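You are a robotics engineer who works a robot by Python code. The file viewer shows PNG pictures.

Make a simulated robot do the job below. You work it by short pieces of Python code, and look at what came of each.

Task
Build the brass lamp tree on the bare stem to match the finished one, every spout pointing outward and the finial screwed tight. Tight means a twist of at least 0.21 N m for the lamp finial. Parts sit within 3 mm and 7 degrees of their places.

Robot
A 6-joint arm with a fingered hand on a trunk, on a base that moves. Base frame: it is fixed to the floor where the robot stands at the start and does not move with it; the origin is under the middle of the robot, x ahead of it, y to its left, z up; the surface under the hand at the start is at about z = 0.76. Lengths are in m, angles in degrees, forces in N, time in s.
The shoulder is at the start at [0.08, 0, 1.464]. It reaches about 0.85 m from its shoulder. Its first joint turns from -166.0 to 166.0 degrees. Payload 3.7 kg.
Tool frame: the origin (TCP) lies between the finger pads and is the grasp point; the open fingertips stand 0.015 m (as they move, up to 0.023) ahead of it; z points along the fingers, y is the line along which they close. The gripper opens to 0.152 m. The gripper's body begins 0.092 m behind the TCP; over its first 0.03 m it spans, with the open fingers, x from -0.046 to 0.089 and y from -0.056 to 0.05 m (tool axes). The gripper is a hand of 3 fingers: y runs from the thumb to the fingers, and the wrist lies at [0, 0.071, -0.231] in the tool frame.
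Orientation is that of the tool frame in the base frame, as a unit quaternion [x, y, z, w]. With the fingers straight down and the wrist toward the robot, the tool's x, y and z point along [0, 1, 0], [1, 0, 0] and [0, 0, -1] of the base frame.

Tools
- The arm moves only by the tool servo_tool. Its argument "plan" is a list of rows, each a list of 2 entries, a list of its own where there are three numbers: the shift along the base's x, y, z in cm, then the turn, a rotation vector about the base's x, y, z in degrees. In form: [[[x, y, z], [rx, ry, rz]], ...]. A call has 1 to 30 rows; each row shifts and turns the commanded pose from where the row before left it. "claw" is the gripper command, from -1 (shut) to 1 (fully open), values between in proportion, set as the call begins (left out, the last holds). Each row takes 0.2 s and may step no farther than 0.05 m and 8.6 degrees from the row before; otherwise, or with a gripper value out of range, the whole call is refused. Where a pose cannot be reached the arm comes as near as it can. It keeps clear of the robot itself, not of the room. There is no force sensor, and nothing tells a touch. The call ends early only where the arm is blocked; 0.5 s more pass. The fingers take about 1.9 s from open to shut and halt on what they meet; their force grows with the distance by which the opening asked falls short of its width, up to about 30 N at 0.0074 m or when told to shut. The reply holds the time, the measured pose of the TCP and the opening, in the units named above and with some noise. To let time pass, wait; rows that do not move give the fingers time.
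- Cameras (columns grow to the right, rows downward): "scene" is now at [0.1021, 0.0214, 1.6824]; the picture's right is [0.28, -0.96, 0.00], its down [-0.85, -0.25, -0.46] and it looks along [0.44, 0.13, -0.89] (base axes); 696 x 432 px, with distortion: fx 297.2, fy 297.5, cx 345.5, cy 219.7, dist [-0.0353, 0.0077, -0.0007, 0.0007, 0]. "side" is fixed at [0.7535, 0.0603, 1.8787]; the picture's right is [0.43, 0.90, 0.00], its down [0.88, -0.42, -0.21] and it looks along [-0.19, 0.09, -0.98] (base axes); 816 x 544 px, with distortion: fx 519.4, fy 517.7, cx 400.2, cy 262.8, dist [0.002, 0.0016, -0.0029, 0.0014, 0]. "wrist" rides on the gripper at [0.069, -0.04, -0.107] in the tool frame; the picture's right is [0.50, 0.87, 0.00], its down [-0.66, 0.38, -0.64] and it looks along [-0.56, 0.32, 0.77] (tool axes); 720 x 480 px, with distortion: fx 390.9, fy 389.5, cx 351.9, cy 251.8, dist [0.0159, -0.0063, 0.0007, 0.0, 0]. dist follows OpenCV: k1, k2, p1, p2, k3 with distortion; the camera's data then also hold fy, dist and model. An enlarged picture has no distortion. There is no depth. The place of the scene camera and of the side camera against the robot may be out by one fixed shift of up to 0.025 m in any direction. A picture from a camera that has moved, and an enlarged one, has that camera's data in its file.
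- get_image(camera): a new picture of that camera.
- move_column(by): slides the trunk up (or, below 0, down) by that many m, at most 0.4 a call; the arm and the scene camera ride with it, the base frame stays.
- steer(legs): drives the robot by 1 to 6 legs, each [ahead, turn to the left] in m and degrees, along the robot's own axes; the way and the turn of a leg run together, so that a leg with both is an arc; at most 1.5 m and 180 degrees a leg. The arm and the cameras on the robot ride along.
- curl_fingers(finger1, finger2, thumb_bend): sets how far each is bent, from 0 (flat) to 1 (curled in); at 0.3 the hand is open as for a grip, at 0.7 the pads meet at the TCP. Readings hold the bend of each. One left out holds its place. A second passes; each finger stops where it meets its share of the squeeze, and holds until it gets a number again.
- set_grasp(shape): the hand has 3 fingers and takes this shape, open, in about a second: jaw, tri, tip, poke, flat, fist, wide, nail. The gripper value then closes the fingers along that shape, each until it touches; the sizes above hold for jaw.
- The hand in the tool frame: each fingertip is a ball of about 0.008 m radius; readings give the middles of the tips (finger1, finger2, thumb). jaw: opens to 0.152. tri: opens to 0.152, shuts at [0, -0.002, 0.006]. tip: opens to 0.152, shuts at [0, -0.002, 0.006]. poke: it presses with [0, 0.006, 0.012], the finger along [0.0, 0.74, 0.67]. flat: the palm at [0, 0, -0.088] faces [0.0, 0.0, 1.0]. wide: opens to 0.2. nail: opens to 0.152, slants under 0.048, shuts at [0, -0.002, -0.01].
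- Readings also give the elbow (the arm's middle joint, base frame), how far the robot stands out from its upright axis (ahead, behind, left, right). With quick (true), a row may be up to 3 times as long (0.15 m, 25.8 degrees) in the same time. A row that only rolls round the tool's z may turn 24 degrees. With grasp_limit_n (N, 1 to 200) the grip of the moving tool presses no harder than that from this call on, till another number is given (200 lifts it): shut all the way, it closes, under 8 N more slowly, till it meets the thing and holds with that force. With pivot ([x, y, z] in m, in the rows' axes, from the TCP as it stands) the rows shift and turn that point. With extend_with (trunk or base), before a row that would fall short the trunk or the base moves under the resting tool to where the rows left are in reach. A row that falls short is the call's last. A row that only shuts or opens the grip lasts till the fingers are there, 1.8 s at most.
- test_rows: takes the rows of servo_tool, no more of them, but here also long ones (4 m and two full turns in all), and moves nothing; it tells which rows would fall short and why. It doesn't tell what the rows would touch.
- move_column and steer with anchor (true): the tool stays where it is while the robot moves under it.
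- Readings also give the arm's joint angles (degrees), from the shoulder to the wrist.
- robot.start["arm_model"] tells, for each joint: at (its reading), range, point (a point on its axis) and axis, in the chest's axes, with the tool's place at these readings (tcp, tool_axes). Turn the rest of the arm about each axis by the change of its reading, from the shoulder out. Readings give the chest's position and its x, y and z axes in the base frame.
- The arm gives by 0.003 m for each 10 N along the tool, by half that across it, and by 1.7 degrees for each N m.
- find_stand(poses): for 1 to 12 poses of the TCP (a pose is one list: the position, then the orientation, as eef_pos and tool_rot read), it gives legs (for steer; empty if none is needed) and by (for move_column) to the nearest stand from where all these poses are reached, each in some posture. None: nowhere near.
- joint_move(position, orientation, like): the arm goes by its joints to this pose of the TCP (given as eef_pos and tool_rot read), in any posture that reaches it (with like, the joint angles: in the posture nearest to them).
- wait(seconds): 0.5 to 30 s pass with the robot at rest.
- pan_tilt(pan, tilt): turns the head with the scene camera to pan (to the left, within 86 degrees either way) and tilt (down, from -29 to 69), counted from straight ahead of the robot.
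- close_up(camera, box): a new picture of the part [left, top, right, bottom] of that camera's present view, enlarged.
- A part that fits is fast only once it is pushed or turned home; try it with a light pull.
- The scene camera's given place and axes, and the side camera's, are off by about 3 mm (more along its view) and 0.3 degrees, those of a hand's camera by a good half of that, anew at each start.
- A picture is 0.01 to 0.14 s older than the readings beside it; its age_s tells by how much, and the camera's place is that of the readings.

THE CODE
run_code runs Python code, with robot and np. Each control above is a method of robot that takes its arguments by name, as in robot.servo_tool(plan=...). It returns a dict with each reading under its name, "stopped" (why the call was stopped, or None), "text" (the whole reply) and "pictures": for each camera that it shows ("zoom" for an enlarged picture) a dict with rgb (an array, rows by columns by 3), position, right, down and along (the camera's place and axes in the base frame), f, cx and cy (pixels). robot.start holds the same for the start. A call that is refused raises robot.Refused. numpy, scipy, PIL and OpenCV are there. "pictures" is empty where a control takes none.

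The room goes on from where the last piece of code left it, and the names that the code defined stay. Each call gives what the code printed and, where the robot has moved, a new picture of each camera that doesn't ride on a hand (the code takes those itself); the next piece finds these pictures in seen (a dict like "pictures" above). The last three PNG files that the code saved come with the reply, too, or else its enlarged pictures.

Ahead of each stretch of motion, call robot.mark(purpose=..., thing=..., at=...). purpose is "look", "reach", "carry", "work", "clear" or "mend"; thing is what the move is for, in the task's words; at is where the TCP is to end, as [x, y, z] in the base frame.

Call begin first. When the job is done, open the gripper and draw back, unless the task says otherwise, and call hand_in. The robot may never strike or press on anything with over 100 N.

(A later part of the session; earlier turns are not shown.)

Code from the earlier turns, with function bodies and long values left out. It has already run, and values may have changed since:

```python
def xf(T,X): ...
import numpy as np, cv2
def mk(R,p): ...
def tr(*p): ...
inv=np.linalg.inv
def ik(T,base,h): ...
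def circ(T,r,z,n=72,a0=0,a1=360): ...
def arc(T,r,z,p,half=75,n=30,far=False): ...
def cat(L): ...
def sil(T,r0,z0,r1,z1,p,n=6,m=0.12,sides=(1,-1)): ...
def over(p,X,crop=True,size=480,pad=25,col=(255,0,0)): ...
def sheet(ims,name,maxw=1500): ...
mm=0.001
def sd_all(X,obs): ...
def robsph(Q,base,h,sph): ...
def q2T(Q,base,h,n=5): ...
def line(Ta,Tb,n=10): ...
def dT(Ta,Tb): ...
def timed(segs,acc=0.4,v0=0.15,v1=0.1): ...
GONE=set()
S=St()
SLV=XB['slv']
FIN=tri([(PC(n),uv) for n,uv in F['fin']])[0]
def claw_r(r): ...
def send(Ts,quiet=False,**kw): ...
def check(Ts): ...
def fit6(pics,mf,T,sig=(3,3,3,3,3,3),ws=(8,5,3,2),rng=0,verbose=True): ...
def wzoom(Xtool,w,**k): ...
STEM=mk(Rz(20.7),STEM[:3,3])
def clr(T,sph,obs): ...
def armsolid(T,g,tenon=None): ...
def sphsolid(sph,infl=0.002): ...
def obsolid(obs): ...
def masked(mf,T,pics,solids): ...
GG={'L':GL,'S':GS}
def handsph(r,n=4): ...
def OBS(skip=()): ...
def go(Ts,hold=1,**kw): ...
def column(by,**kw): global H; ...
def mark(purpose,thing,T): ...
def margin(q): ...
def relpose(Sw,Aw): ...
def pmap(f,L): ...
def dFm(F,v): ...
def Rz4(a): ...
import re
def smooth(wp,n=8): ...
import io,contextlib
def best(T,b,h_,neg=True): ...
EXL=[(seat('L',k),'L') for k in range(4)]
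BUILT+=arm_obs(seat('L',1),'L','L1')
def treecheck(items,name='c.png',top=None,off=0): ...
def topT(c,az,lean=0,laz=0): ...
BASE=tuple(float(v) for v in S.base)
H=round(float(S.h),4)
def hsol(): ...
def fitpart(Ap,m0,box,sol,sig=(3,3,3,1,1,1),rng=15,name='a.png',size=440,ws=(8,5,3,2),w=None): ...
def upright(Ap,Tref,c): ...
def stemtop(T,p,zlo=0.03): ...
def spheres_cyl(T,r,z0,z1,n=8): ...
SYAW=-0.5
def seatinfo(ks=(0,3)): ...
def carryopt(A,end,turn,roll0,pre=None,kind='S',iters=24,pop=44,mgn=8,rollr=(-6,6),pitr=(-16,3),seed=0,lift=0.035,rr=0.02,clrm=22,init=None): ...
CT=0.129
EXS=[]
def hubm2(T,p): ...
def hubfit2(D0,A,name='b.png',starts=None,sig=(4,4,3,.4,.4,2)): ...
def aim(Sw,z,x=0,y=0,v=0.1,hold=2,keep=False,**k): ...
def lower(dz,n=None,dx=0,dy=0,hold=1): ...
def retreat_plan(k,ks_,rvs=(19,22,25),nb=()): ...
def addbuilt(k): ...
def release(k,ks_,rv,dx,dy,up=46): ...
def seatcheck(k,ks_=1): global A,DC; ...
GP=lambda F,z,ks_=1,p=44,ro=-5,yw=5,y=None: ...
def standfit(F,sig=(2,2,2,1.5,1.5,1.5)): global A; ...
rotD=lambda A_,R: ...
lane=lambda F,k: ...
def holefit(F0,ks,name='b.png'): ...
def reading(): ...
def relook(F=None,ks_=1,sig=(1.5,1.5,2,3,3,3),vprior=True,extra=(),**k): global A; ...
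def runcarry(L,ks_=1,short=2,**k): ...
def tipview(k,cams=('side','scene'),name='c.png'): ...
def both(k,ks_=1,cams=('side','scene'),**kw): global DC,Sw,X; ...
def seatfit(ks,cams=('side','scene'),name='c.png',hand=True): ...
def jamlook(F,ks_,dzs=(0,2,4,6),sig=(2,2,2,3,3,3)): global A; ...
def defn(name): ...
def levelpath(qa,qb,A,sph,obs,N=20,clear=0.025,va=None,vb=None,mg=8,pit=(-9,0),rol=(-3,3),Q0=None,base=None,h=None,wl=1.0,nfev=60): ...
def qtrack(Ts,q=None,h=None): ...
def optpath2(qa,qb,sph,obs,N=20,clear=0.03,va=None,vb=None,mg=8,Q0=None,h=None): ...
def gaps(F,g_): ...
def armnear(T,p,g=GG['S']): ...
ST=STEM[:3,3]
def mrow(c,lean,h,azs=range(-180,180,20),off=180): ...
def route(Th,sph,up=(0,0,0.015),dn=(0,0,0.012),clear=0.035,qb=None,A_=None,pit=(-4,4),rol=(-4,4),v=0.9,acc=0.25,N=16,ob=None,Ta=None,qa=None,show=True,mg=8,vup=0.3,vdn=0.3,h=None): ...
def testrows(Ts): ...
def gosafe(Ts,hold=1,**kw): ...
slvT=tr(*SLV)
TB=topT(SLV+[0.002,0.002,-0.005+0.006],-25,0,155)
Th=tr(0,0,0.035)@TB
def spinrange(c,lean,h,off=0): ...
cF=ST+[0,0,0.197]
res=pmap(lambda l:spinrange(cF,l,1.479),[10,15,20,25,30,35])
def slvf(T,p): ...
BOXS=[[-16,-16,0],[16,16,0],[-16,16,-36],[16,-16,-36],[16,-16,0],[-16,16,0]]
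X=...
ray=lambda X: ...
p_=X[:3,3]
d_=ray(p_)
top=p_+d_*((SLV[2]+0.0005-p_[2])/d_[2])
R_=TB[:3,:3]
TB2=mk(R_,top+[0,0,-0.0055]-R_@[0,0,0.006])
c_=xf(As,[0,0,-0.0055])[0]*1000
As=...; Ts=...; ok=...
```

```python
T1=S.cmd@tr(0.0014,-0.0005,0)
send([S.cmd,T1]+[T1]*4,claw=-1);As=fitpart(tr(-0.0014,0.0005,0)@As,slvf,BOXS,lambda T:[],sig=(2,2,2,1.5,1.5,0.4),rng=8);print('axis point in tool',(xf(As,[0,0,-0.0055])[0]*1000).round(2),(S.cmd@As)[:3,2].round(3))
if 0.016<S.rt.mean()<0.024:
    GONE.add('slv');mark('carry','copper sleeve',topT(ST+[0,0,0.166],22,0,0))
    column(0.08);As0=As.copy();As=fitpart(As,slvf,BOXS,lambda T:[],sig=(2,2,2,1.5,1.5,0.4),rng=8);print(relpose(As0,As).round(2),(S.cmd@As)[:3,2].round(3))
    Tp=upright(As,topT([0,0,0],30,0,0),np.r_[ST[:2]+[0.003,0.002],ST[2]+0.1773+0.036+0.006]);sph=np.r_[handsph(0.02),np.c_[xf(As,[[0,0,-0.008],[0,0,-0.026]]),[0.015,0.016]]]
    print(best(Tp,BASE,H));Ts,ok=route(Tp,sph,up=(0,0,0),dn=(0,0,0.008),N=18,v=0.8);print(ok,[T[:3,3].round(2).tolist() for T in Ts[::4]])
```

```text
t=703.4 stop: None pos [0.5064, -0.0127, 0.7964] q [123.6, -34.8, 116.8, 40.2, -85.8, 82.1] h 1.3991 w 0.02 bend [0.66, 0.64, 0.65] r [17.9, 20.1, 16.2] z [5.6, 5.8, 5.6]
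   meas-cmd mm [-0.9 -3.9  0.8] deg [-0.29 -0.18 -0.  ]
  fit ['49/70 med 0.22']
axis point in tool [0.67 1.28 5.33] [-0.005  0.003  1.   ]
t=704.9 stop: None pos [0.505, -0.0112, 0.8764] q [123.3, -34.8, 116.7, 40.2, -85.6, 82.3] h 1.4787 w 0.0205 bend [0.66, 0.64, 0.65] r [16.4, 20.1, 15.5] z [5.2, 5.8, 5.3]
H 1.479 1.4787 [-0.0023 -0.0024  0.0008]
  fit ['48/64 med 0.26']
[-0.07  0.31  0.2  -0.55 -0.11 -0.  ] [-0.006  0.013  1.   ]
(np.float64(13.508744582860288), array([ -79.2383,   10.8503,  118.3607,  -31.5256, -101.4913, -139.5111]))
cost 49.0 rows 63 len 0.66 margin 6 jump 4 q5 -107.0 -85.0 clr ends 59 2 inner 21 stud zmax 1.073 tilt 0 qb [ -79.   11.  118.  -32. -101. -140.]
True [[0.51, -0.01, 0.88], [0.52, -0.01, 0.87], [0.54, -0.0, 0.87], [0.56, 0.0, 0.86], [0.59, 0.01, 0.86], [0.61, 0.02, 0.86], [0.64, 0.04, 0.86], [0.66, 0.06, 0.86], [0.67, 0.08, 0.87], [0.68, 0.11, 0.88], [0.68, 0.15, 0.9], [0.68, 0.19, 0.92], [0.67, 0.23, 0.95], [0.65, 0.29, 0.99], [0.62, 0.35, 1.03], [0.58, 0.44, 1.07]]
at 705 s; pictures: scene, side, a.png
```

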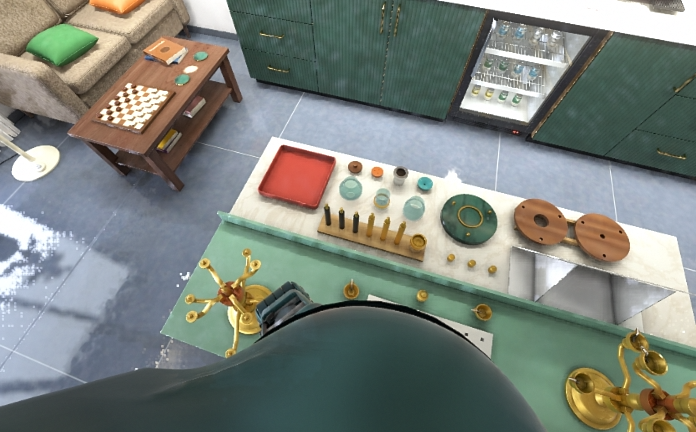

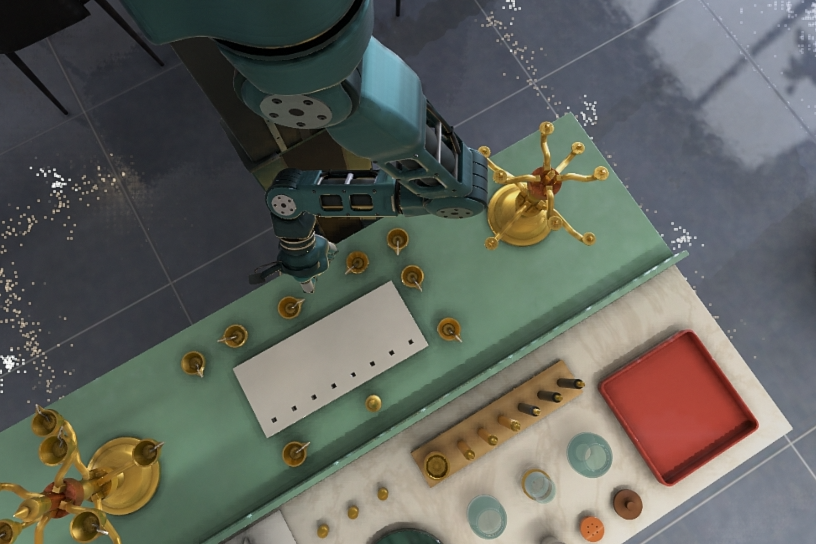

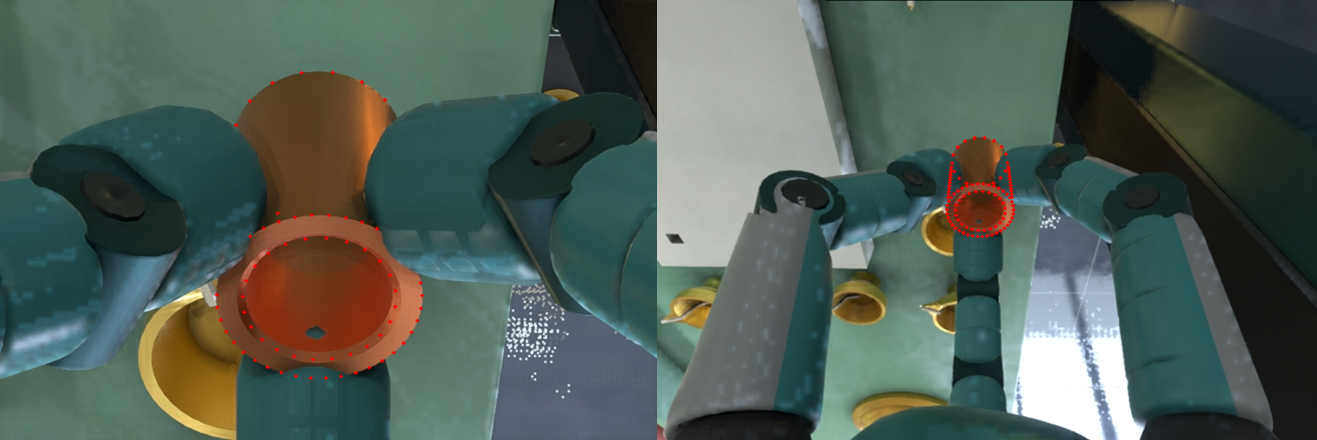

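```python
Tp=upright(As,topT([0,0,0],112,0,0),np.r_[ST[:2]+[0.003,0.002],ST[2]+0.1773+0.036+0.006])
mark('carry','copper sleeve',tr(0,0,-0.054)@Tp)
print(best(Tp,BASE,H));Ts,ok=route(Tp,sph,up=(0,0,0),dn=(0,0,0.008),N=18,v=0.8);print(ok,[T[:3,3].round(2).tolist() for T in Ts[::4]])
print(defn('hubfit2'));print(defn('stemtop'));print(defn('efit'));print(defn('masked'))
if ok and gosafe(Ts,hold=2):
    As0=As.copy();As=fitpart(As,slvf,BOXS,lambda T:[],sig=(2,2,2,1.5,1.5,0.4),rng=8);print(relpose(As0,As).round(2),(S.cmd@As)[:3,2].round(3))
```

```text
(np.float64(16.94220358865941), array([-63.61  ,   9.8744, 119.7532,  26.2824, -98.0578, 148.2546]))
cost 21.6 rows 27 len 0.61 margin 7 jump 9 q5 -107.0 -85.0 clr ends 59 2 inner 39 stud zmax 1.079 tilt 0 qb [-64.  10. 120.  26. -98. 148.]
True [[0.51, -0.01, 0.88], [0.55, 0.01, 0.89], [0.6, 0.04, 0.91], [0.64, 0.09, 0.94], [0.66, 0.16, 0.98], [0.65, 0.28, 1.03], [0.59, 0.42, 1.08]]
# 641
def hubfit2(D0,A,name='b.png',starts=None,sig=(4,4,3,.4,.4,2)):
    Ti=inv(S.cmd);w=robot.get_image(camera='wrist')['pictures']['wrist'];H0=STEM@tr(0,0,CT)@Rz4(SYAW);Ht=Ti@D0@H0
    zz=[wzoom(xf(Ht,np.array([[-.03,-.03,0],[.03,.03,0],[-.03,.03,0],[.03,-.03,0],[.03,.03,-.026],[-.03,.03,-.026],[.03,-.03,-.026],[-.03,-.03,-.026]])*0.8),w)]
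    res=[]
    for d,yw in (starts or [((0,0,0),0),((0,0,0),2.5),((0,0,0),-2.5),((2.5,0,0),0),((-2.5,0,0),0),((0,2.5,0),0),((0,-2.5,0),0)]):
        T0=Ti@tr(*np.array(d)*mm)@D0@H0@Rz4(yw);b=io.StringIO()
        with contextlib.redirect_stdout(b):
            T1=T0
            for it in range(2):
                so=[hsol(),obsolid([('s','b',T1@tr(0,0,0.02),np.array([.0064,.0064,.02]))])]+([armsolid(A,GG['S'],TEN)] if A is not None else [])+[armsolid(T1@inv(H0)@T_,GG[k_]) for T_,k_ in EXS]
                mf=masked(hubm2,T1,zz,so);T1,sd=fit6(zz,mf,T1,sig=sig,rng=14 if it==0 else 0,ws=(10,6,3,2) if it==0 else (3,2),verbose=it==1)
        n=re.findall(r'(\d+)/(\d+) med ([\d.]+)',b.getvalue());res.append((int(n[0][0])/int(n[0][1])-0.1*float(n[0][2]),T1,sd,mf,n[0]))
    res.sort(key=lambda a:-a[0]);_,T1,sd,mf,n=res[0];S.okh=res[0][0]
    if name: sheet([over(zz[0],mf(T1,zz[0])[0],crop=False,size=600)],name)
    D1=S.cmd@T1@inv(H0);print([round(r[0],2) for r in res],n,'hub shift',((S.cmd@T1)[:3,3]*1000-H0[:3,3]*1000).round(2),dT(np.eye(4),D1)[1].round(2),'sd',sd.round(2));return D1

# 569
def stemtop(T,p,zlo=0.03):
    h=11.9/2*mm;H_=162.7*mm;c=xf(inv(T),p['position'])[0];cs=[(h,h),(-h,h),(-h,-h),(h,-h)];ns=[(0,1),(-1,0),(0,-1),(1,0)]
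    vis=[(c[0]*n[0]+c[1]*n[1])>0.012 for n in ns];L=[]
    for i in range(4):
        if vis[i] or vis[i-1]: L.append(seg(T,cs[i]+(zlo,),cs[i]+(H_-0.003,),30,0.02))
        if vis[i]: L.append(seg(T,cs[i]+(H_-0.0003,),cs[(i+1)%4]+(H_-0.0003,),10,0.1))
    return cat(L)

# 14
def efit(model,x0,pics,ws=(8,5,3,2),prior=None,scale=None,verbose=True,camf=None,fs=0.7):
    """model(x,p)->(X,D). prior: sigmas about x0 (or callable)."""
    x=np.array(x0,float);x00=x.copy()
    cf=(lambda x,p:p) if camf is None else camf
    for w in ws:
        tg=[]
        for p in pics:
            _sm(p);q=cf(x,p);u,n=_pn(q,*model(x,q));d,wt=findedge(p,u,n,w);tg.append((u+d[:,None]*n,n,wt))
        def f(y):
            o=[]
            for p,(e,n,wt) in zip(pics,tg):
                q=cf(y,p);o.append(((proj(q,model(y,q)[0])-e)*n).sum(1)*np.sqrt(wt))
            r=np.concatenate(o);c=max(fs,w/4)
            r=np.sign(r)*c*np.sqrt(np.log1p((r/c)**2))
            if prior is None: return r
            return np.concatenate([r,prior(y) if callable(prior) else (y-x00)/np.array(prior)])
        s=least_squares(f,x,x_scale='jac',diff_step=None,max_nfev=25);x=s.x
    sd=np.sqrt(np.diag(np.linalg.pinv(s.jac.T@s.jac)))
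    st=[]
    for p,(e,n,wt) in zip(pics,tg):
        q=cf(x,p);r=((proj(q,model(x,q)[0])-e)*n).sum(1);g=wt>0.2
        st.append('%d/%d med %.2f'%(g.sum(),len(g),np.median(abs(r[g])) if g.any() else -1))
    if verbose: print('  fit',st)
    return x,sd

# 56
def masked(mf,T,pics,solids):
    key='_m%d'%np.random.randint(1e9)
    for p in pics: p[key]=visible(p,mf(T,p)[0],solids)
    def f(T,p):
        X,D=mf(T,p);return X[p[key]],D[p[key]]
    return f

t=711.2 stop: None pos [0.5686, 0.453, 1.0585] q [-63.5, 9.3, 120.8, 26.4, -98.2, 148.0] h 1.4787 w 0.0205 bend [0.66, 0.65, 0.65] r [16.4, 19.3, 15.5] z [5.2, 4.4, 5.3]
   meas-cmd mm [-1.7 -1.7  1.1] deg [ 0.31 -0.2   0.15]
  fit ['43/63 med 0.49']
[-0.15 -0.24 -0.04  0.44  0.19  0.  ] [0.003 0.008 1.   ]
at 711 s; pictures: scene, side, a.png
```

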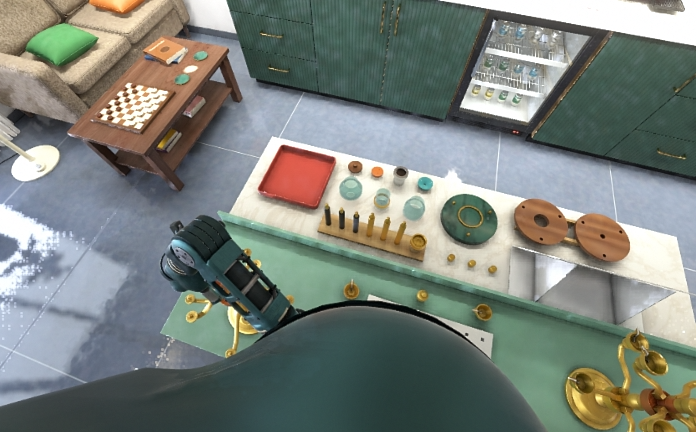

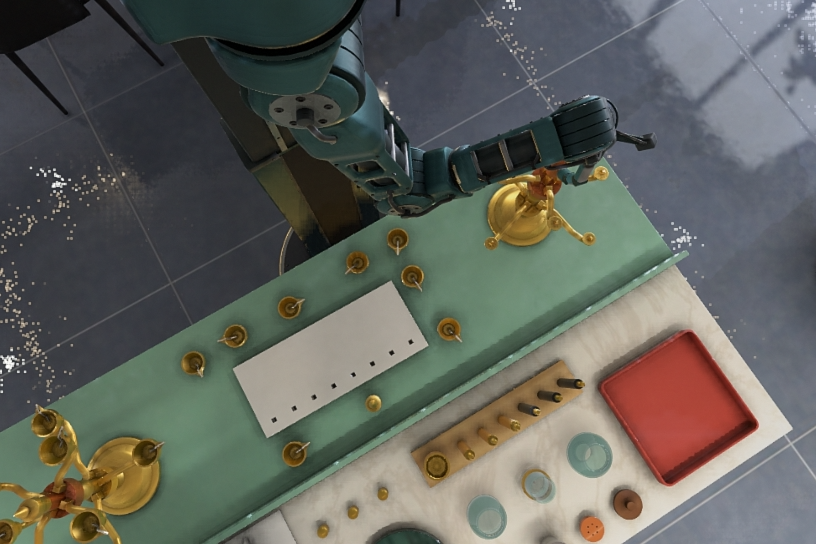

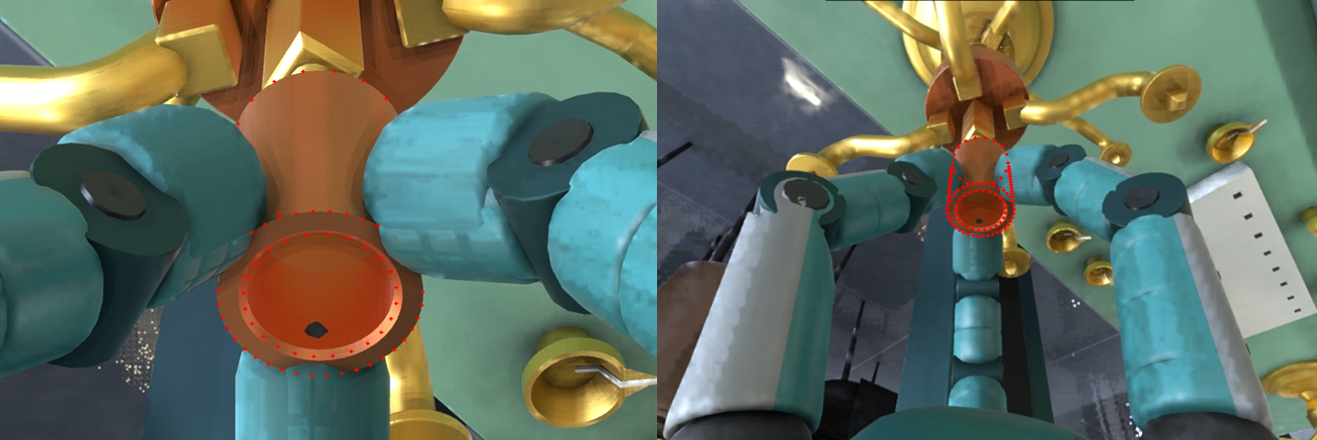

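```python
def stemfit(D0,sols,name='b.png',sig=(4,4,3,.35,.35,.5),stem=True):
    Ti=inv(S.cmd);w=robot.get_image(camera='wrist')['pictures']['wrist'];T0=Ti@D0@STEM
    zz=[wzoom(xf(T0,np.array([[-.03,-.03,CT],[.03,.03,CT],[-.03,.03,CT],[.03,-.03,CT],[0.02,0,CT-.026],[0,.02,CT-.026],[-.02,0,CT-.026],[0,-.02,CT-.026],[0,0,0.18]])),w)]
    def m0(T,p):
        L=[hubm2(T@tr(0,0,CT)@Rz4(SYAW),p)]+([stemtop(T@Rz4(SYAW),p,0.134)] if stem else []);return cat(L)
    res=[]
    for d in ((0,0,0),(2,0,0),(-2,0,0),(0,2,0),(0,-2,0)):
        T1=Ti@tr(*np.array(d)*mm)@D0@STEM;b=io.StringIO()
        with contextlib.redirect_stdout(b):
            for it in range(2):
                so=[hsol(),obsolid([('s','b',T1@tr(0,0,CT+0.014),np.array([.0055,.0055,.014]))])]+sols+[armsolid(T1@inv(STEM)@T_,GG[k_]) for T_,k_ in EXS]
                mf=masked(m0,T1,zz,so);Tc=T1@tr(0,0,0.15);Tc,sd=fit6(zz,lambda T,p:mf(T@tr(0,0,-0.15),p),Tc,sig=sig,rng=12 if it==0 else 0,ws=(10,6,3,2) if it==0 else (3,2),verbose=it==1);T1=Tc@tr(0,0,-0.15)
        n=re.findall(r'(\d+)/(\d+) med ([\d.]+)',b.getvalue());res.append((int(n[0][0])/int(n[0][1])-0.1*float(n[0][2]),T1,sd,mf,n[0]))
    res.sort(key=lambda a:-a[0]);_,T1,sd,mf,n=res[0];S.okh=res[0][0]
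    if name: sheet([over(zz[0],mf(T1,zz[0])[0],crop=False,size=520)],name)
    W=S.cmd@T1;print([round(r[0],2) for r in res],n,'top shift',((xf(W,[0,0,.164])-xf(STEM,[0,0,.164]))[0]*1000).round(2),dT(STEM,W)[1].round(2),'sd',sd.round(2));return W@inv(STEM)
slvS=lambda T:[sphsolid(spheres_cyl(T,0.0128,-0.003,-0.034,8),0.0)]
DC=stemfit(tr(.003,.002,-.001),slvS(As))
def partrel(Ap,zs): X=inv(DC@STEM)@S.cmd@Ap;print('part in stem',[(xf(X,[0,0,z_])[0]*1000).round(2).tolist() for z_ in zs],'tilt',np.degrees(X[:2,2]).round(2));return X
X=partrel(As,(-0.036,0))
```

```text
[0.89, 0.89, 0.89, 0.89, 0.89] ('207', '223', '0.39') top shift [ 2.26  2.33 -1.95] [-0.49  0.24 -0.24] sd [0.07 0.05 0.21 0.08 0.1  0.25]
part in stem [[0.51, -0.95, 185.21], [0.46, -0.95, 221.21]] tilt [-0.08 -0.  ]
at 711 s; pictures: b.png
```

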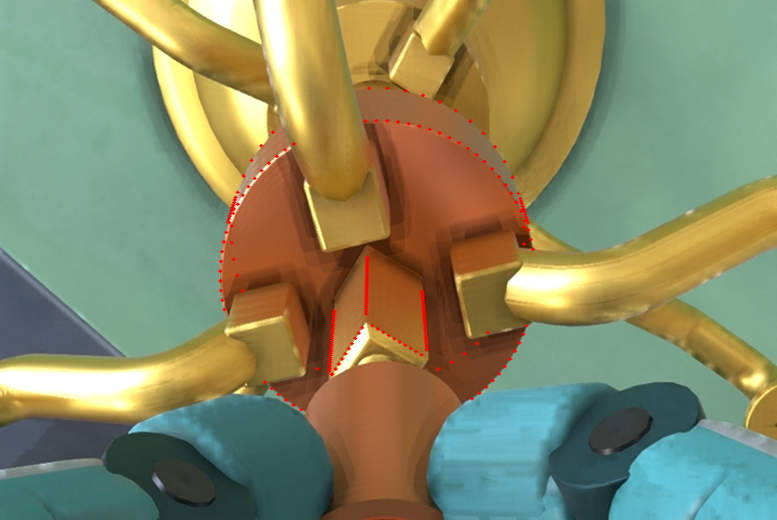

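```python
Wd=DC@STEM;T1=dFm(Wd,[-0.5,0.95,-10])@S.cmd;T2=dFm(Wd,[-0.5,0.95,-(185.2-146)])@S.cmd
r=go(timed([(line(S.cmd,T1),0.15),(line(T1,T2),0.1)],acc=0.08,v0=0.06,v1=0.04),hold=1)
As0=As.copy();As=fitpart(As,slvf,BOXS,lambda T:[],sig=(2,2,2,1.5,1.5,0.4),rng=8);print(relpose(As0,As).round(2))
DC=stemfit(DC,slvS(As),stem=False);X=partrel(As,(-0.036,0))
```

```text
t=713.5 stop: None pos [0.5679, 0.4538, 1.0204] q [-63.8, 6.2, 115.6, 25.9, -90.6, 144.6] h 1.4786 w 0.0205 bend [0.66, 0.65, 0.65] r [16.4, 19.3, 15.5] z [5.2, 4.4, 5.3]
   meas-cmd mm [-1.5 -1.3  2.2] deg [ 0.53 -0.15  0.26]
  fit ['43/64 med 0.40']
[-0.03 -0.14  0.07 -1.03  0.06  0.  ]
[0.88, 0.88, 0.88, 0.88, 0.88] ('82', '90', '0.30') top shift [ 2.69  1.09 -3.81] [ 0.28  0.85 -0.24] sd [0.13 0.1  0.37 0.18 0.19 0.5 ]
part in stem [[0.86, 1.32, 147.93], [0.02, 1.65, 183.92]] tilt [-1.34  0.52]
at 713 s; pictures: scene, side, a.png, b.png
```

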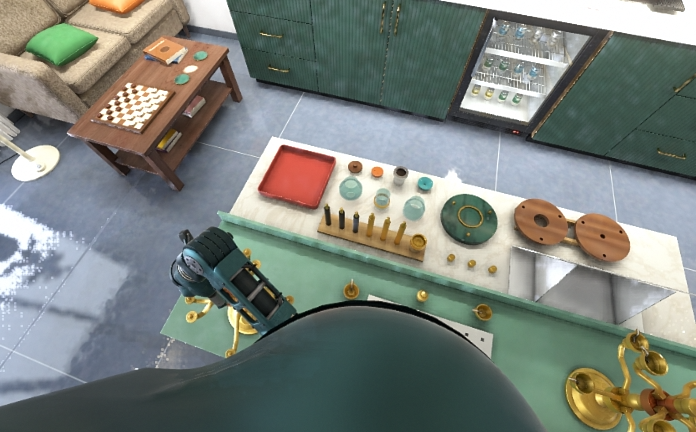

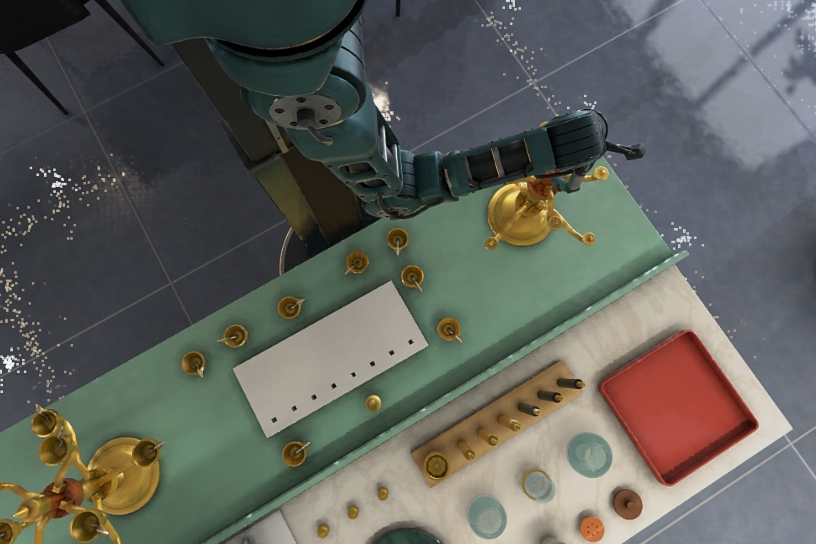

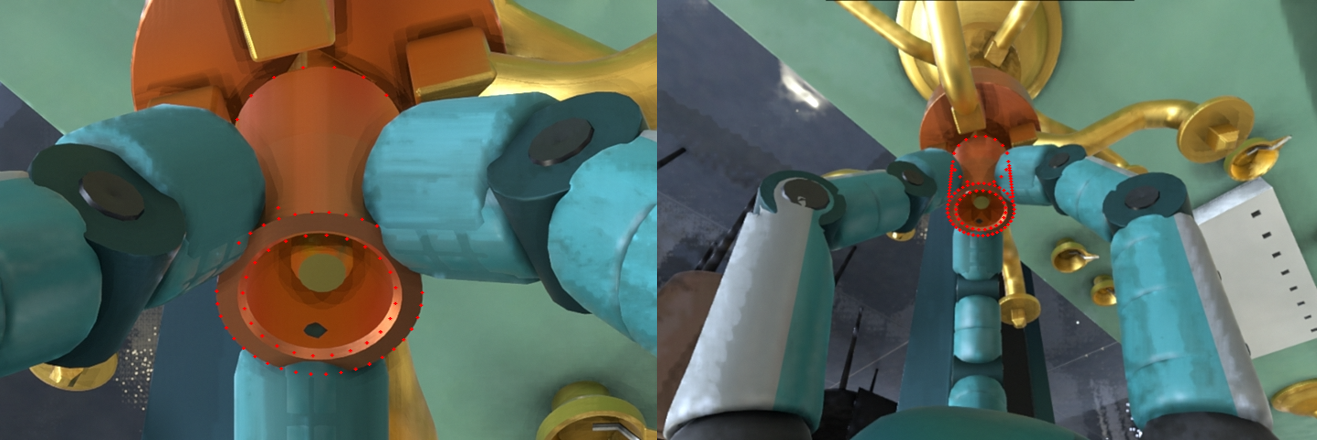

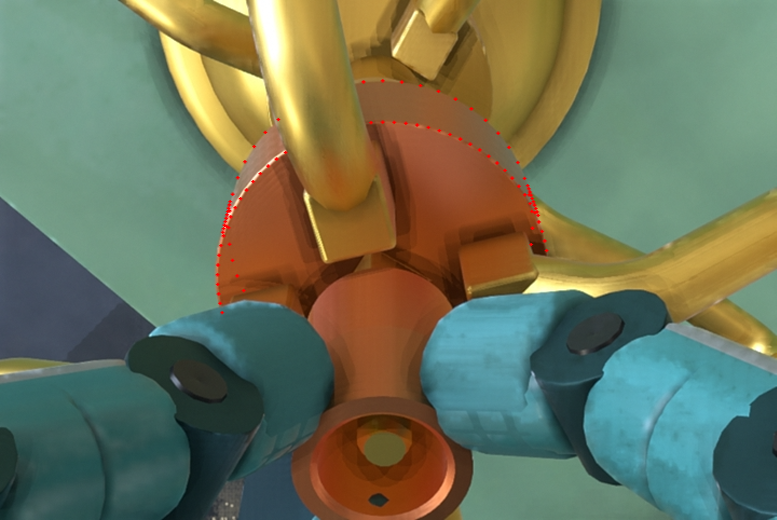

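```python
Wd=DC@STEM;T2=dFm(Wd,[-0.3,-0.7,-16.5])@S.cmd
r=go(timed([(line(S.cmd,T2),0.08)],acc=0.08,v0=0.06,v1=0.04),hold=1)
As0=As.copy();As=fitpart(As,slvf,BOXS,lambda T:[],sig=(2,2,2,1.5,1.5,0.4),rng=8);print(relpose(As0,As).round(2))
DC=stemfit(DC,slvS(As),stem=False);X=partrel(As,(-0.036,0))
# spin range for stands further back
def spinok(base,lean,h=1.479):
    return [int(best(topT(ST+[0,0,0.197],az,lean,az),base,h)[0]) for az in range(-180,180,20)]
cy_,sy_=np.cos(np.radians(BASE[2])),np.sin(np.radians(BASE[2]))
jobs=[(d,l) for d in (0.2,0.25,0.3,0.35) for l in (0,10,15,20,25)]
res=pmap(lambda j:spinok((BASE[0]-j[0]*cy_,BASE[1]-j[0]*sy_,BASE[2]),j[1]),jobs)
print(list(range(-180,180,20)))
for j,r_ in zip(jobs,res): print(j,r_)
```

```text
t=715.2 stop: None pos [0.5678, 0.4532, 1.0053] q [-63.7, 5.4, 112.9, 26.1, -87.8, 143.1] h 1.4786 w 0.0211 bend [0.66, 0.65, 0.65] r [16.4, 19.5, 15.5] z [5.2, 4.6, 5.3]
   meas-cmd mm [-1.3 -1.2  3.6] deg [0.15 0.01 0.15]
  fit ['40/65 med 0.32']
[-0.06 -0.46  0.53  1.17 -0.06 -0.  ]
[0.92, 0.92, 0.92, 0.92, 0.92] ('79', '83', '0.28') top shift [ 2.01  0.39 -5.15] [ 0.28  0.8  -0.24] sd [0.14 0.11 0.38 0.18 0.19 0.5 ]
part in stem [[1.15, 0.91, 133.31], [1.02, 1.53, 169.3]] tilt [-0.22  0.98]
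[-180, -160, -140, -120, -100, -80, -60, -40, -20, 0, 20, 40, 60, 80, 100, 120, 140, 160]
(0.2, 0) [-11, -17, -20, -20, -18, -13, -5, 3, 13, 22, 25, 5, 0, 20, 25, 15, 6, -3]
(0.2, 10) [-10, -17, -21, -21, -18, -12, -5, 3, 11, 19, 23, 4, 0, 18, 21, 13, 5, -2]
(0.2, 15) [-9, -16, -20, -20, -17, -11, -4, 3, 11, 18, 22, 3, -1, 17, 19, 13, 5, -2]
(0.2, 20) [-8, -14, -18, -18, -15, -10, -3, 3, 10, 17, 21, 3, -1, 16, 18, 12, 5, -1]
(0.2, 25) [-7, -12, -15, -15, -13, -8, -2, 4, 10, 16, 20, 3, -1, 16, 17, 12, 6, 0]
(0.25, 0) [-3, -2, -99, -99, -3, -3, 2, 10, 19, 28, 22, 1, 4, 25, 27, 18, 9, 1]
(0.25, 10) [-6, -11, -14, -13, -10, -5, 2, 10, 18, 25, 20, 0, 3, 23, 24, 17, 9, 1]
(0.25, 15) [-5, -11, -14, -14, -10, -4, 2, 10, 18, 24, 19, 0, 3, 22, 23, 17, 9, 1]
(0.25, 20) [-4, -10, -13, -12, -9, -3, 3, 10, 18, 24, 19, 0, 2, 21, 23, 17, 9, 2]
(0.25, 25) [-3, -8, -11, -10, -7, -2, 4, 11, 18, 24, 18, 0, 2, 21, 23, 17, 10, 3]
(0.3, 0) [-99, -99, -99, -99, -99, -99, 1, 19, 27, 35, 20, -2, 9, 31, 31, 22, 12, -99]
(0.3, 10) [4, 0, -2, -1, 2, 6, 12, 19, 26, 33, 18, -2, 8, 28, 30, 23, 15, 9]
(0.3, 15) [2, -2, -4, -3, 0, 5, 12, 19, 27, 31, 17, -2, 7, 27, 30, 23, 15, 8]
(0.3, 20) [1, -3, -5, -4, -1, 5, 12, 20, 20, 17, 15, -3, 7, 16, 19, 22, 16, 8]
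(0.3, 25) [2, -2, -4, -4, 0, 5, 13, 21, 11, 2, -99, -99, -99, 0, 6, 16, 17, 9]
(0.35, 0) [-99, -99, -99, -99, -99, -99, -99, -99, 13, 32, 18, -5, 14, 35, 17, -99, -99, -99]
(0.35, 10) [-99, -99, -99, -99, -99, -99, -99, -99, 0, 8, 14, -5, 13, 9, 2, -99, -99, -99]
(0.35, 15) [-99, -99, -99, -99, -99, -99, -99, -99, -99, -99, -99, -99, -99, -99, -99, -99, -99, -99]
(0.35, 20) [-2, 0, 0, 0, -1, -99, -99, -99, -99, -99, -99, -99, -99, -99, -99, -99, -99, -99]
(0.35, 25) [11, 7, 4, 6, 11, 4, -99, -99, -99, -99, -99, -99, -99, -99, -99, -99, -99, 2]
at 715 s; pictures: scene, side, a.png, b.png
```

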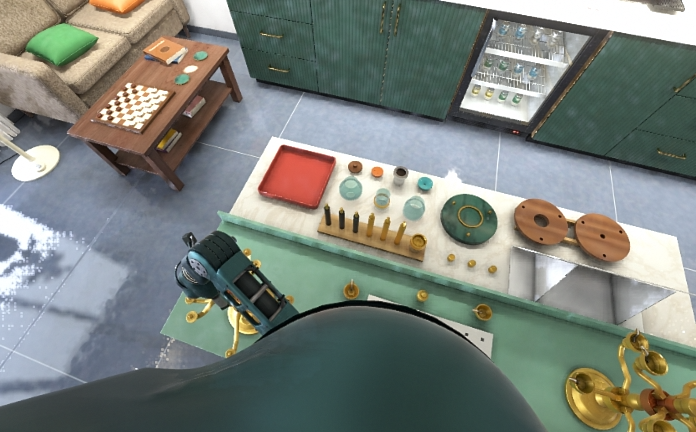

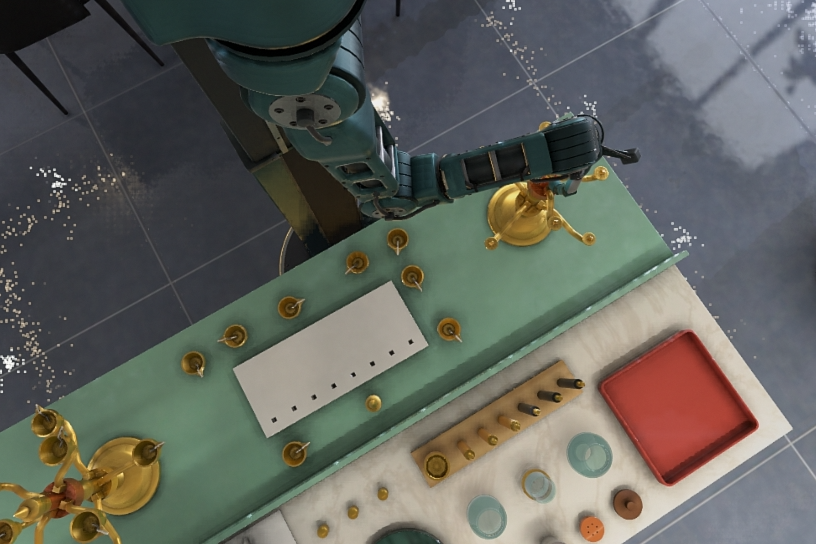

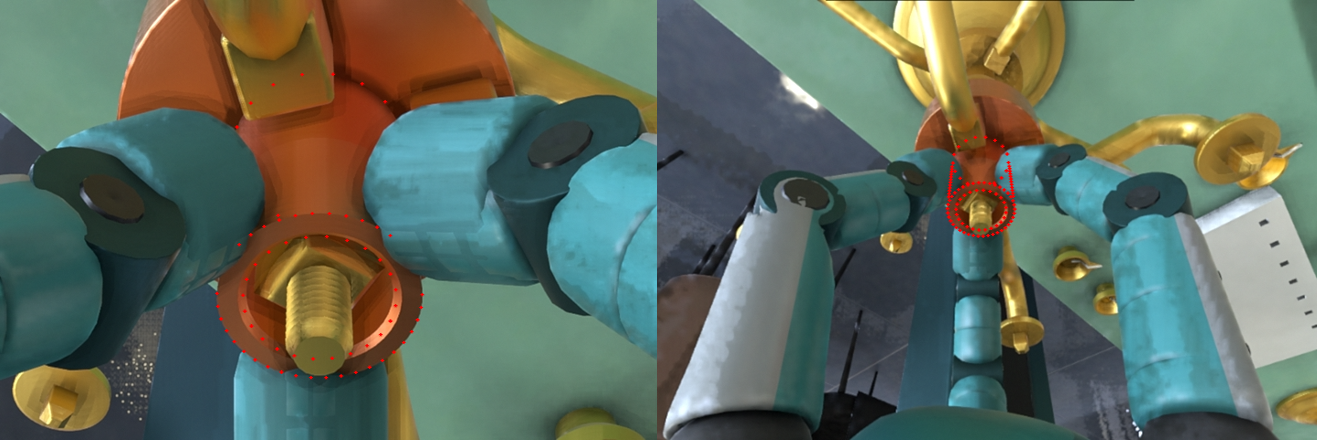

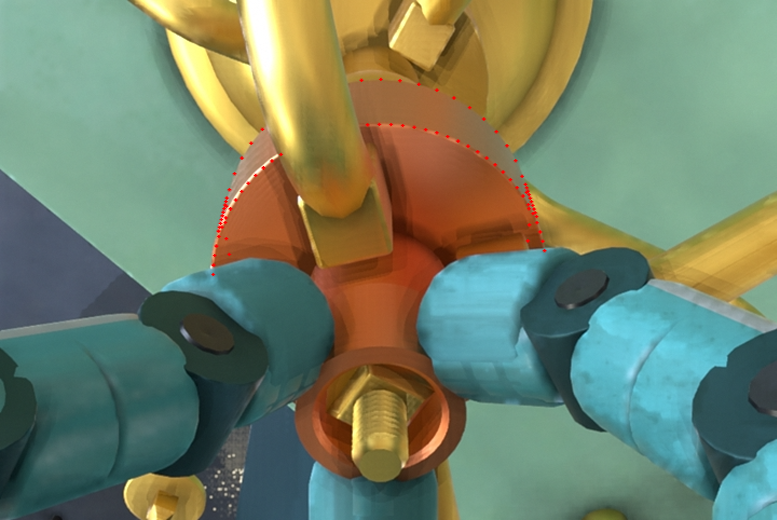

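```python
mark('clear','copper sleeve',tr(0,0,0.035)@S.cmd)
T0=S.cmd;r=send([T0,T0,tr(0,0,0.002)@T0]+timed([(line(tr(0,0,0.002)@T0,tr(0,0,0.035)@T0),0.25)],acc=0.08,v0=0.06,v1=0.08)[1:]+[tr(0,0,0.035)@T0],claw=claw_r(0.0245))
As=fitpart(inv(S.cmd)@DC@STEM@tr(0,0,CT+0.036),slvf,BOXS,lambda T:[armsolid(inv(S.cmd)@DC@T_,GG[k_]) for T_,k_ in EXS],sig=(2,2,3,.5,.5,0.4),rng=8)
DC=stemfit(DC,slvS(As),stem=False);X=partrel(As,(-0.036,0))
BUILT.append(('sleeve','c',)+tuple([o for o in OBS() if o[0]=='hubC'][0][2:]) if False else None) if False else None
print([o for o in OBS() if o[0] in('hubC','fin','c0','sp0')])
for z_ in (0.210,0.197):
    print([(az,int(best(topT(ST+[0.003,0.002,z_],az,0,0),BASE,H)[0])) for az in list(range(-5,76,10))+list(range(80,166,10))])
print([(az,int(best(topT(FIN+[0,0,-.033],az,0,0),BASE,H)[0]),int(best(topT(FIN+[0,0,-.033],az,0,0),BASE,H)[1][5])) for az in range(-130,100,20)])
```

```text
t=717.8 stop: None pos [0.5662, 0.4532, 1.0378] q [-63.9, 7.7, 117.9, 26.0, -94.5, 146.6] h 1.4782 w 0.0349 bend [0.61, 0.62, 0.61] r [25.4, 23.7, 25.1] z [5.6, 5.7, 5.6]
   meas-cmd mm [-2.9 -1.2  1.1] deg [ 0.04 -0.01  0.15]
  fit ['50/101 med 0.43']
[0.83, 0.83, 0.83, 0.83, 0.83] ('85', '98', '0.33') top shift [ 3.89  1.67 -3.12] [ 0.52  0.66 -0.25] sd [0.1  0.09 0.25 0.17 0.17 0.5 ]
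part in stem [[-0.16, 0.64, 129.9], [-0.8, 0.46, 165.89]] tilt [-1.02 -0.28]
[('c0', 'c', array([0.5056, 0.1736]), 0.024, 0.75, np.float64(0.7897085346428725)), ('sp0', 'k', array([0.5236, 0.165 , 0.7887]), array([0.5381, 0.1581, 0.7907]), 0.004), ('fin', 'c', array([ 0.7991, -0.0222]), 0.016, 0.75, np.float64(0.8232482065936649)), ('hubC', 'c', array([0.5683, 0.4515]), 0.03, np.float64(0.9455247016437829), np.float64(0.9675247016437829))]
[(-5, -1), (5, 3), (15, 8), (25, 12), (35, 17), (45, 20), (55, 12), (65, 2), (75, -6), (80, -4), (90, 5), (100, 14), (110, 19), (120, 16), (130, 11), (140, 6), (150, 1), (160, -3)]
[(-5, 0), (5, 5), (15, 10), (25, 15), (35, 19), (45, 22), (55, 12), (65, 3), (75, -6), (80, -4), (90, 5), (100, 15), (110, 22), (120, 18), (130, 13), (140, 8), (150, 3), (160, -1)]
[(-130, 17, -50), (-110, 31, -66), (-90, 45, -82), (-70, 58, -100), (-50, 48, -123), (-30, 12, -159), (-10, 15, 156), (10, 50, 121), (30, 57, 99), (50, 44, 81), (70, 30, 65), (90, 16, 49)]
at 718 s; pictures: scene, side, a.png, b.png
```

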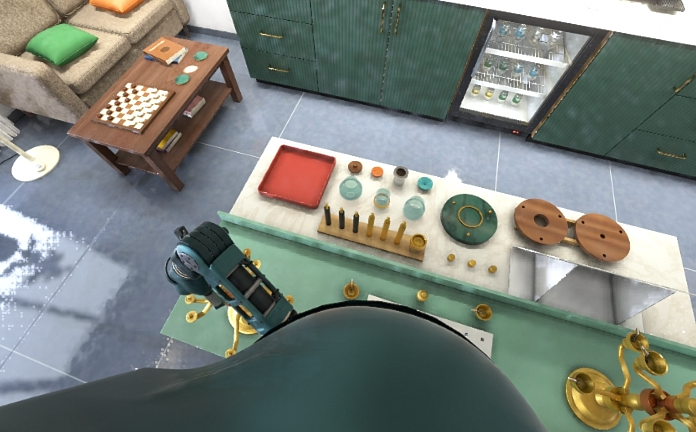

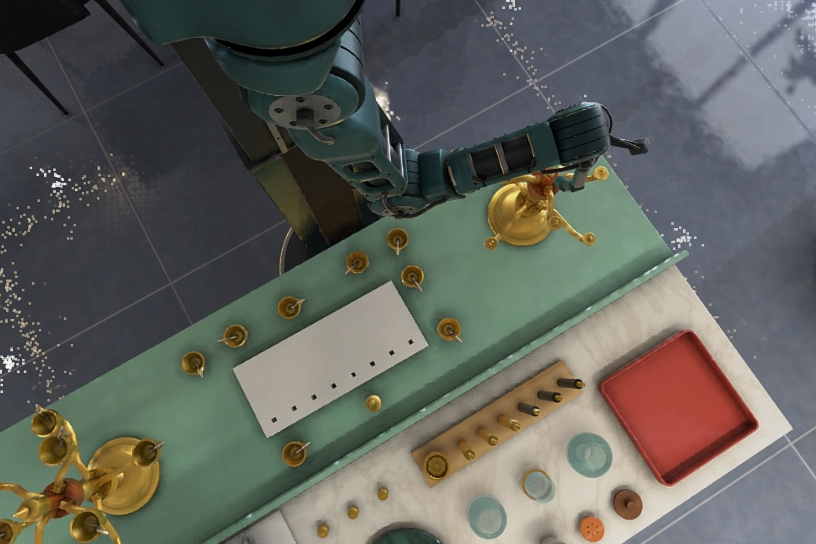

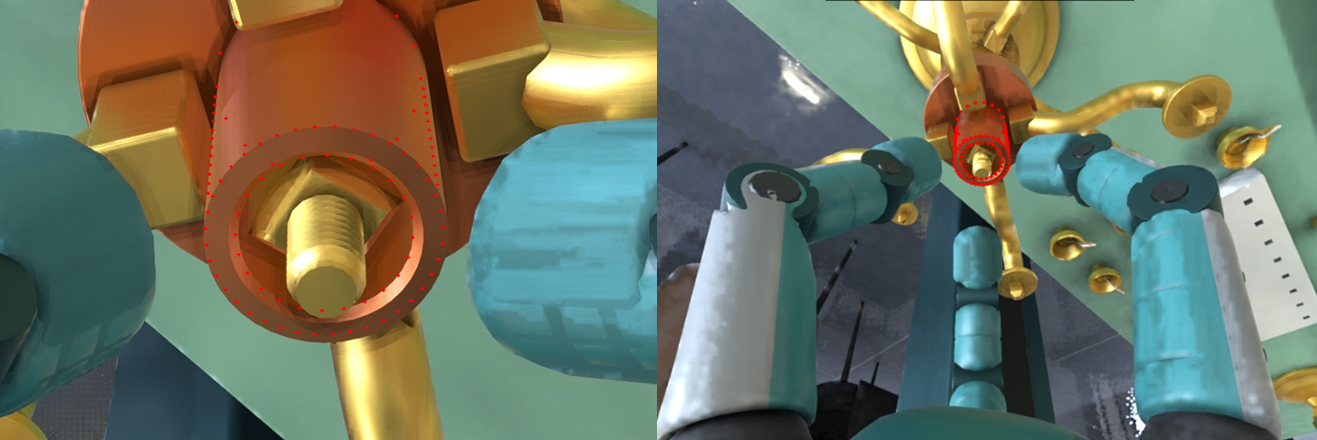

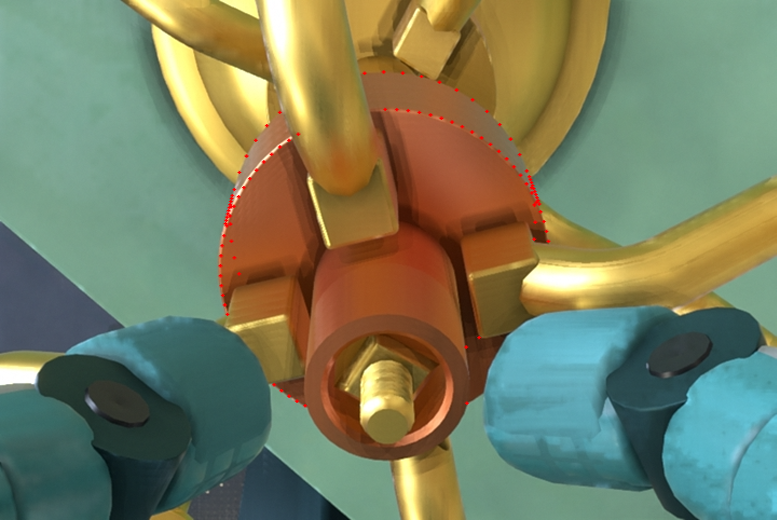

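```python
BUILT.append(('sleeve','c',ST[:2].copy(),0.0127,ST[2]+CT,ST[2]+0.165))
def stroke(base,lean,off=0,zs=(0.206,0.195),h=1.479,mg=4,Dm=0.597):
    azs=np.arange(-400,100,6);m=[];q6=[]
    for az in azs[:60]:
        mm_=99
        for z_ in zs:
            s_,D_=ik(topT(ST+[0.003,0.002,z_],az,lean,az+off),base,h);s_=[q for q in s_ if q[4]<0 and q[2]>0 and abs(q[0])<164]
            if not len(s_) or D_>Dm: mm_=-99;q=np.zeros(6);break
            q=max(s_,key=margin);mm_=min(mm_,margin(q))
        m.append(mm_);q6.append(q[5])
    m=np.r_[m,m];bst=(0,0);i=0;run=0
    for i in range(120):
        run=run+1 if m[i]>=mg else 0
        if min(run,60)>bst[0]: bst=(min(run,60),i)
    return (bst[0]-1)*6,int((-400+6*bst[1]+180)%360-180),int(np.sort(m[:60])[3])
jobs=[(d,l) for d in (0,0.24,0.27,0.29,0.3,0.31,0.32,0.33,0.34) for l in (0,6,12,15,17,19,22)]
res=pmap(lambda j:stroke((BASE[0]-j[0]*cy_,BASE[1]-j[0]*sy_,BASE[2]),j[1]),jobs)
for i in range(0,len(jobs),7): print(jobs[i][0],res[i:i+7])
```

```text
0 [(54, 62, -40), (48, 62, -38), (48, 62, -35), (42, 134, -33), (36, 56, -32), (36, 128, -31), (30, 56, -29)]
0.24 [(84, 146, -99), (84, 146, -15), (84, 146, -16), (84, 146, -16), (84, 146, -16), (84, 146, -15), (84, 32, -14)]
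0.27 [(96, 158, -99), (90, 152, -99), (90, 152, -11), (90, 152, -11), (90, 152, -11), (96, 32, -11), (96, 158, -10)]
0.29 [(84, 146, -99), (102, 32, -99), (102, 164, -6), (102, 164, -7), (102, 164, -8), (102, 164, -8), (102, 164, -7)]
0.3 [(84, 140, -99), (90, 146, -99), (114, 32, -99), (108, 170, -5), (108, 170, -6), (108, 170, -6), (78, 170, -99)]
0.31 [(72, 32, -99), (84, 140, -99), (96, 152, -99), (120, 176, -99), (120, 176, -3), (120, 176, -4), (54, 170, -99)]
0.32 [(66, 32, -99), (72, 32, -99), (72, 32, -99), (78, 134, -99), (132, 32, 0), (48, -178, -99), (42, -52, -99)]
0.33 [(66, 32, -99), (60, 32, -99), (54, 110, -99), (12, 68, -99), (-6, -40, -99), (-6, -40, -99), (30, -172, -99)]
0.34 [(60, 32, -99), (48, 26, -99), (24, 26, -99), (-6, -40, -99), (-6, -40, -99), (-6, -40, -99), (18, -160, -99)]
at 718 s; pictures: none, as the robot has not moved
```

```python
def finf(T,p): return cat([circ(T,16*mm,0.006,44),arc(T,16*mm,-0.006,p,150,20),sil(T,16*mm,0.005,16*mm,-0.005,p,5),arc(T,12.3*mm,-0.026,p,150,18),sil(T,12.3*mm,-0.012,12.3*mm,-0.025,p,6)])
BOXF=[[-19,-19,6],[19,19,6],[-19,19,-26],[19,-19,-26],[19,-19,6],[-19,19,6],[0,0,42]]
finS=lambda T:[sphsolid(np.c_[xf(T,[[0,0,0.018],[0,0,0.026],[0,0,0.032]]),[0.0085,0.0065,0.004]],0.0)]
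FC=FIN+[0,0,-0.039];TB=topT(FC+[0.002,0.002,0.006],40,0,0);Th=tr(0,0,0.05)@TB
Ts,ok=route(Th,handsph(0.031),up=(0,0,0.012),N=18);print(ok,[T[:3,3].round(2).tolist() for T in Ts[::4]])
print([clr(tr(0,0,u)@TB,handsph(0.031),[o for o in OBS() if o[0]!='fin']) for u in (0,.02)])
mark('reach','lamp finial',TB)
if ok and gosafe(Ts,hold=2,claw=claw_r(0.031),grasp_limit_n=15):
    Af=fitpart(inv(S.cmd)@tr(*(FC+[.002,.002,0])),finf,BOXF,finS,sig=(3,3,3,0.4,0.4,0.4),size=560);X=S.cmd@Af;print(((X[:3,3]-FC)*1000).round(2),X[:3,2].round(3),S.sd.round(2))
```

```text
cost 18.4 rows 18 len 0.62 margin 14 jump 8 q5 -101.0 -72.0 clr ends 21 4 inner 35 S3p zmax 1.069 tilt 0 qb [ 37.   3.  79.  40. -72.  99.]
True [[0.57, 0.45, 1.04], [0.62, 0.39, 1.06], [0.71, 0.26, 1.01], [0.77, 0.11, 0.95], [0.8, -0.01, 0.87]]
[(np.float64(3.4), 'back'), (np.float64(3.4), 'back')]
t=721.9 stop: None pos [0.7991, -0.024, 0.8421] q [37.6, 3.4, 79.3, 39.8, -73.2, 99.0] h 1.4782 w 0.0476 bend [0.58, 0.58, 0.57] r [31.7, 32.0, 31.7] z [6.4, 5.8, 6.3]
   meas-cmd mm [-2.  -3.8  1.9] deg [-0.05 -0.1   0.1 ]
  fit ['59/96 med 0.39']
[3.71 2.43 2.77] [-0.018  0.004  1.   ] [0.11 0.06 0.26 0.17 0.15 0.4 ]
at 722 s; pictures: scene, side, a.png
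```

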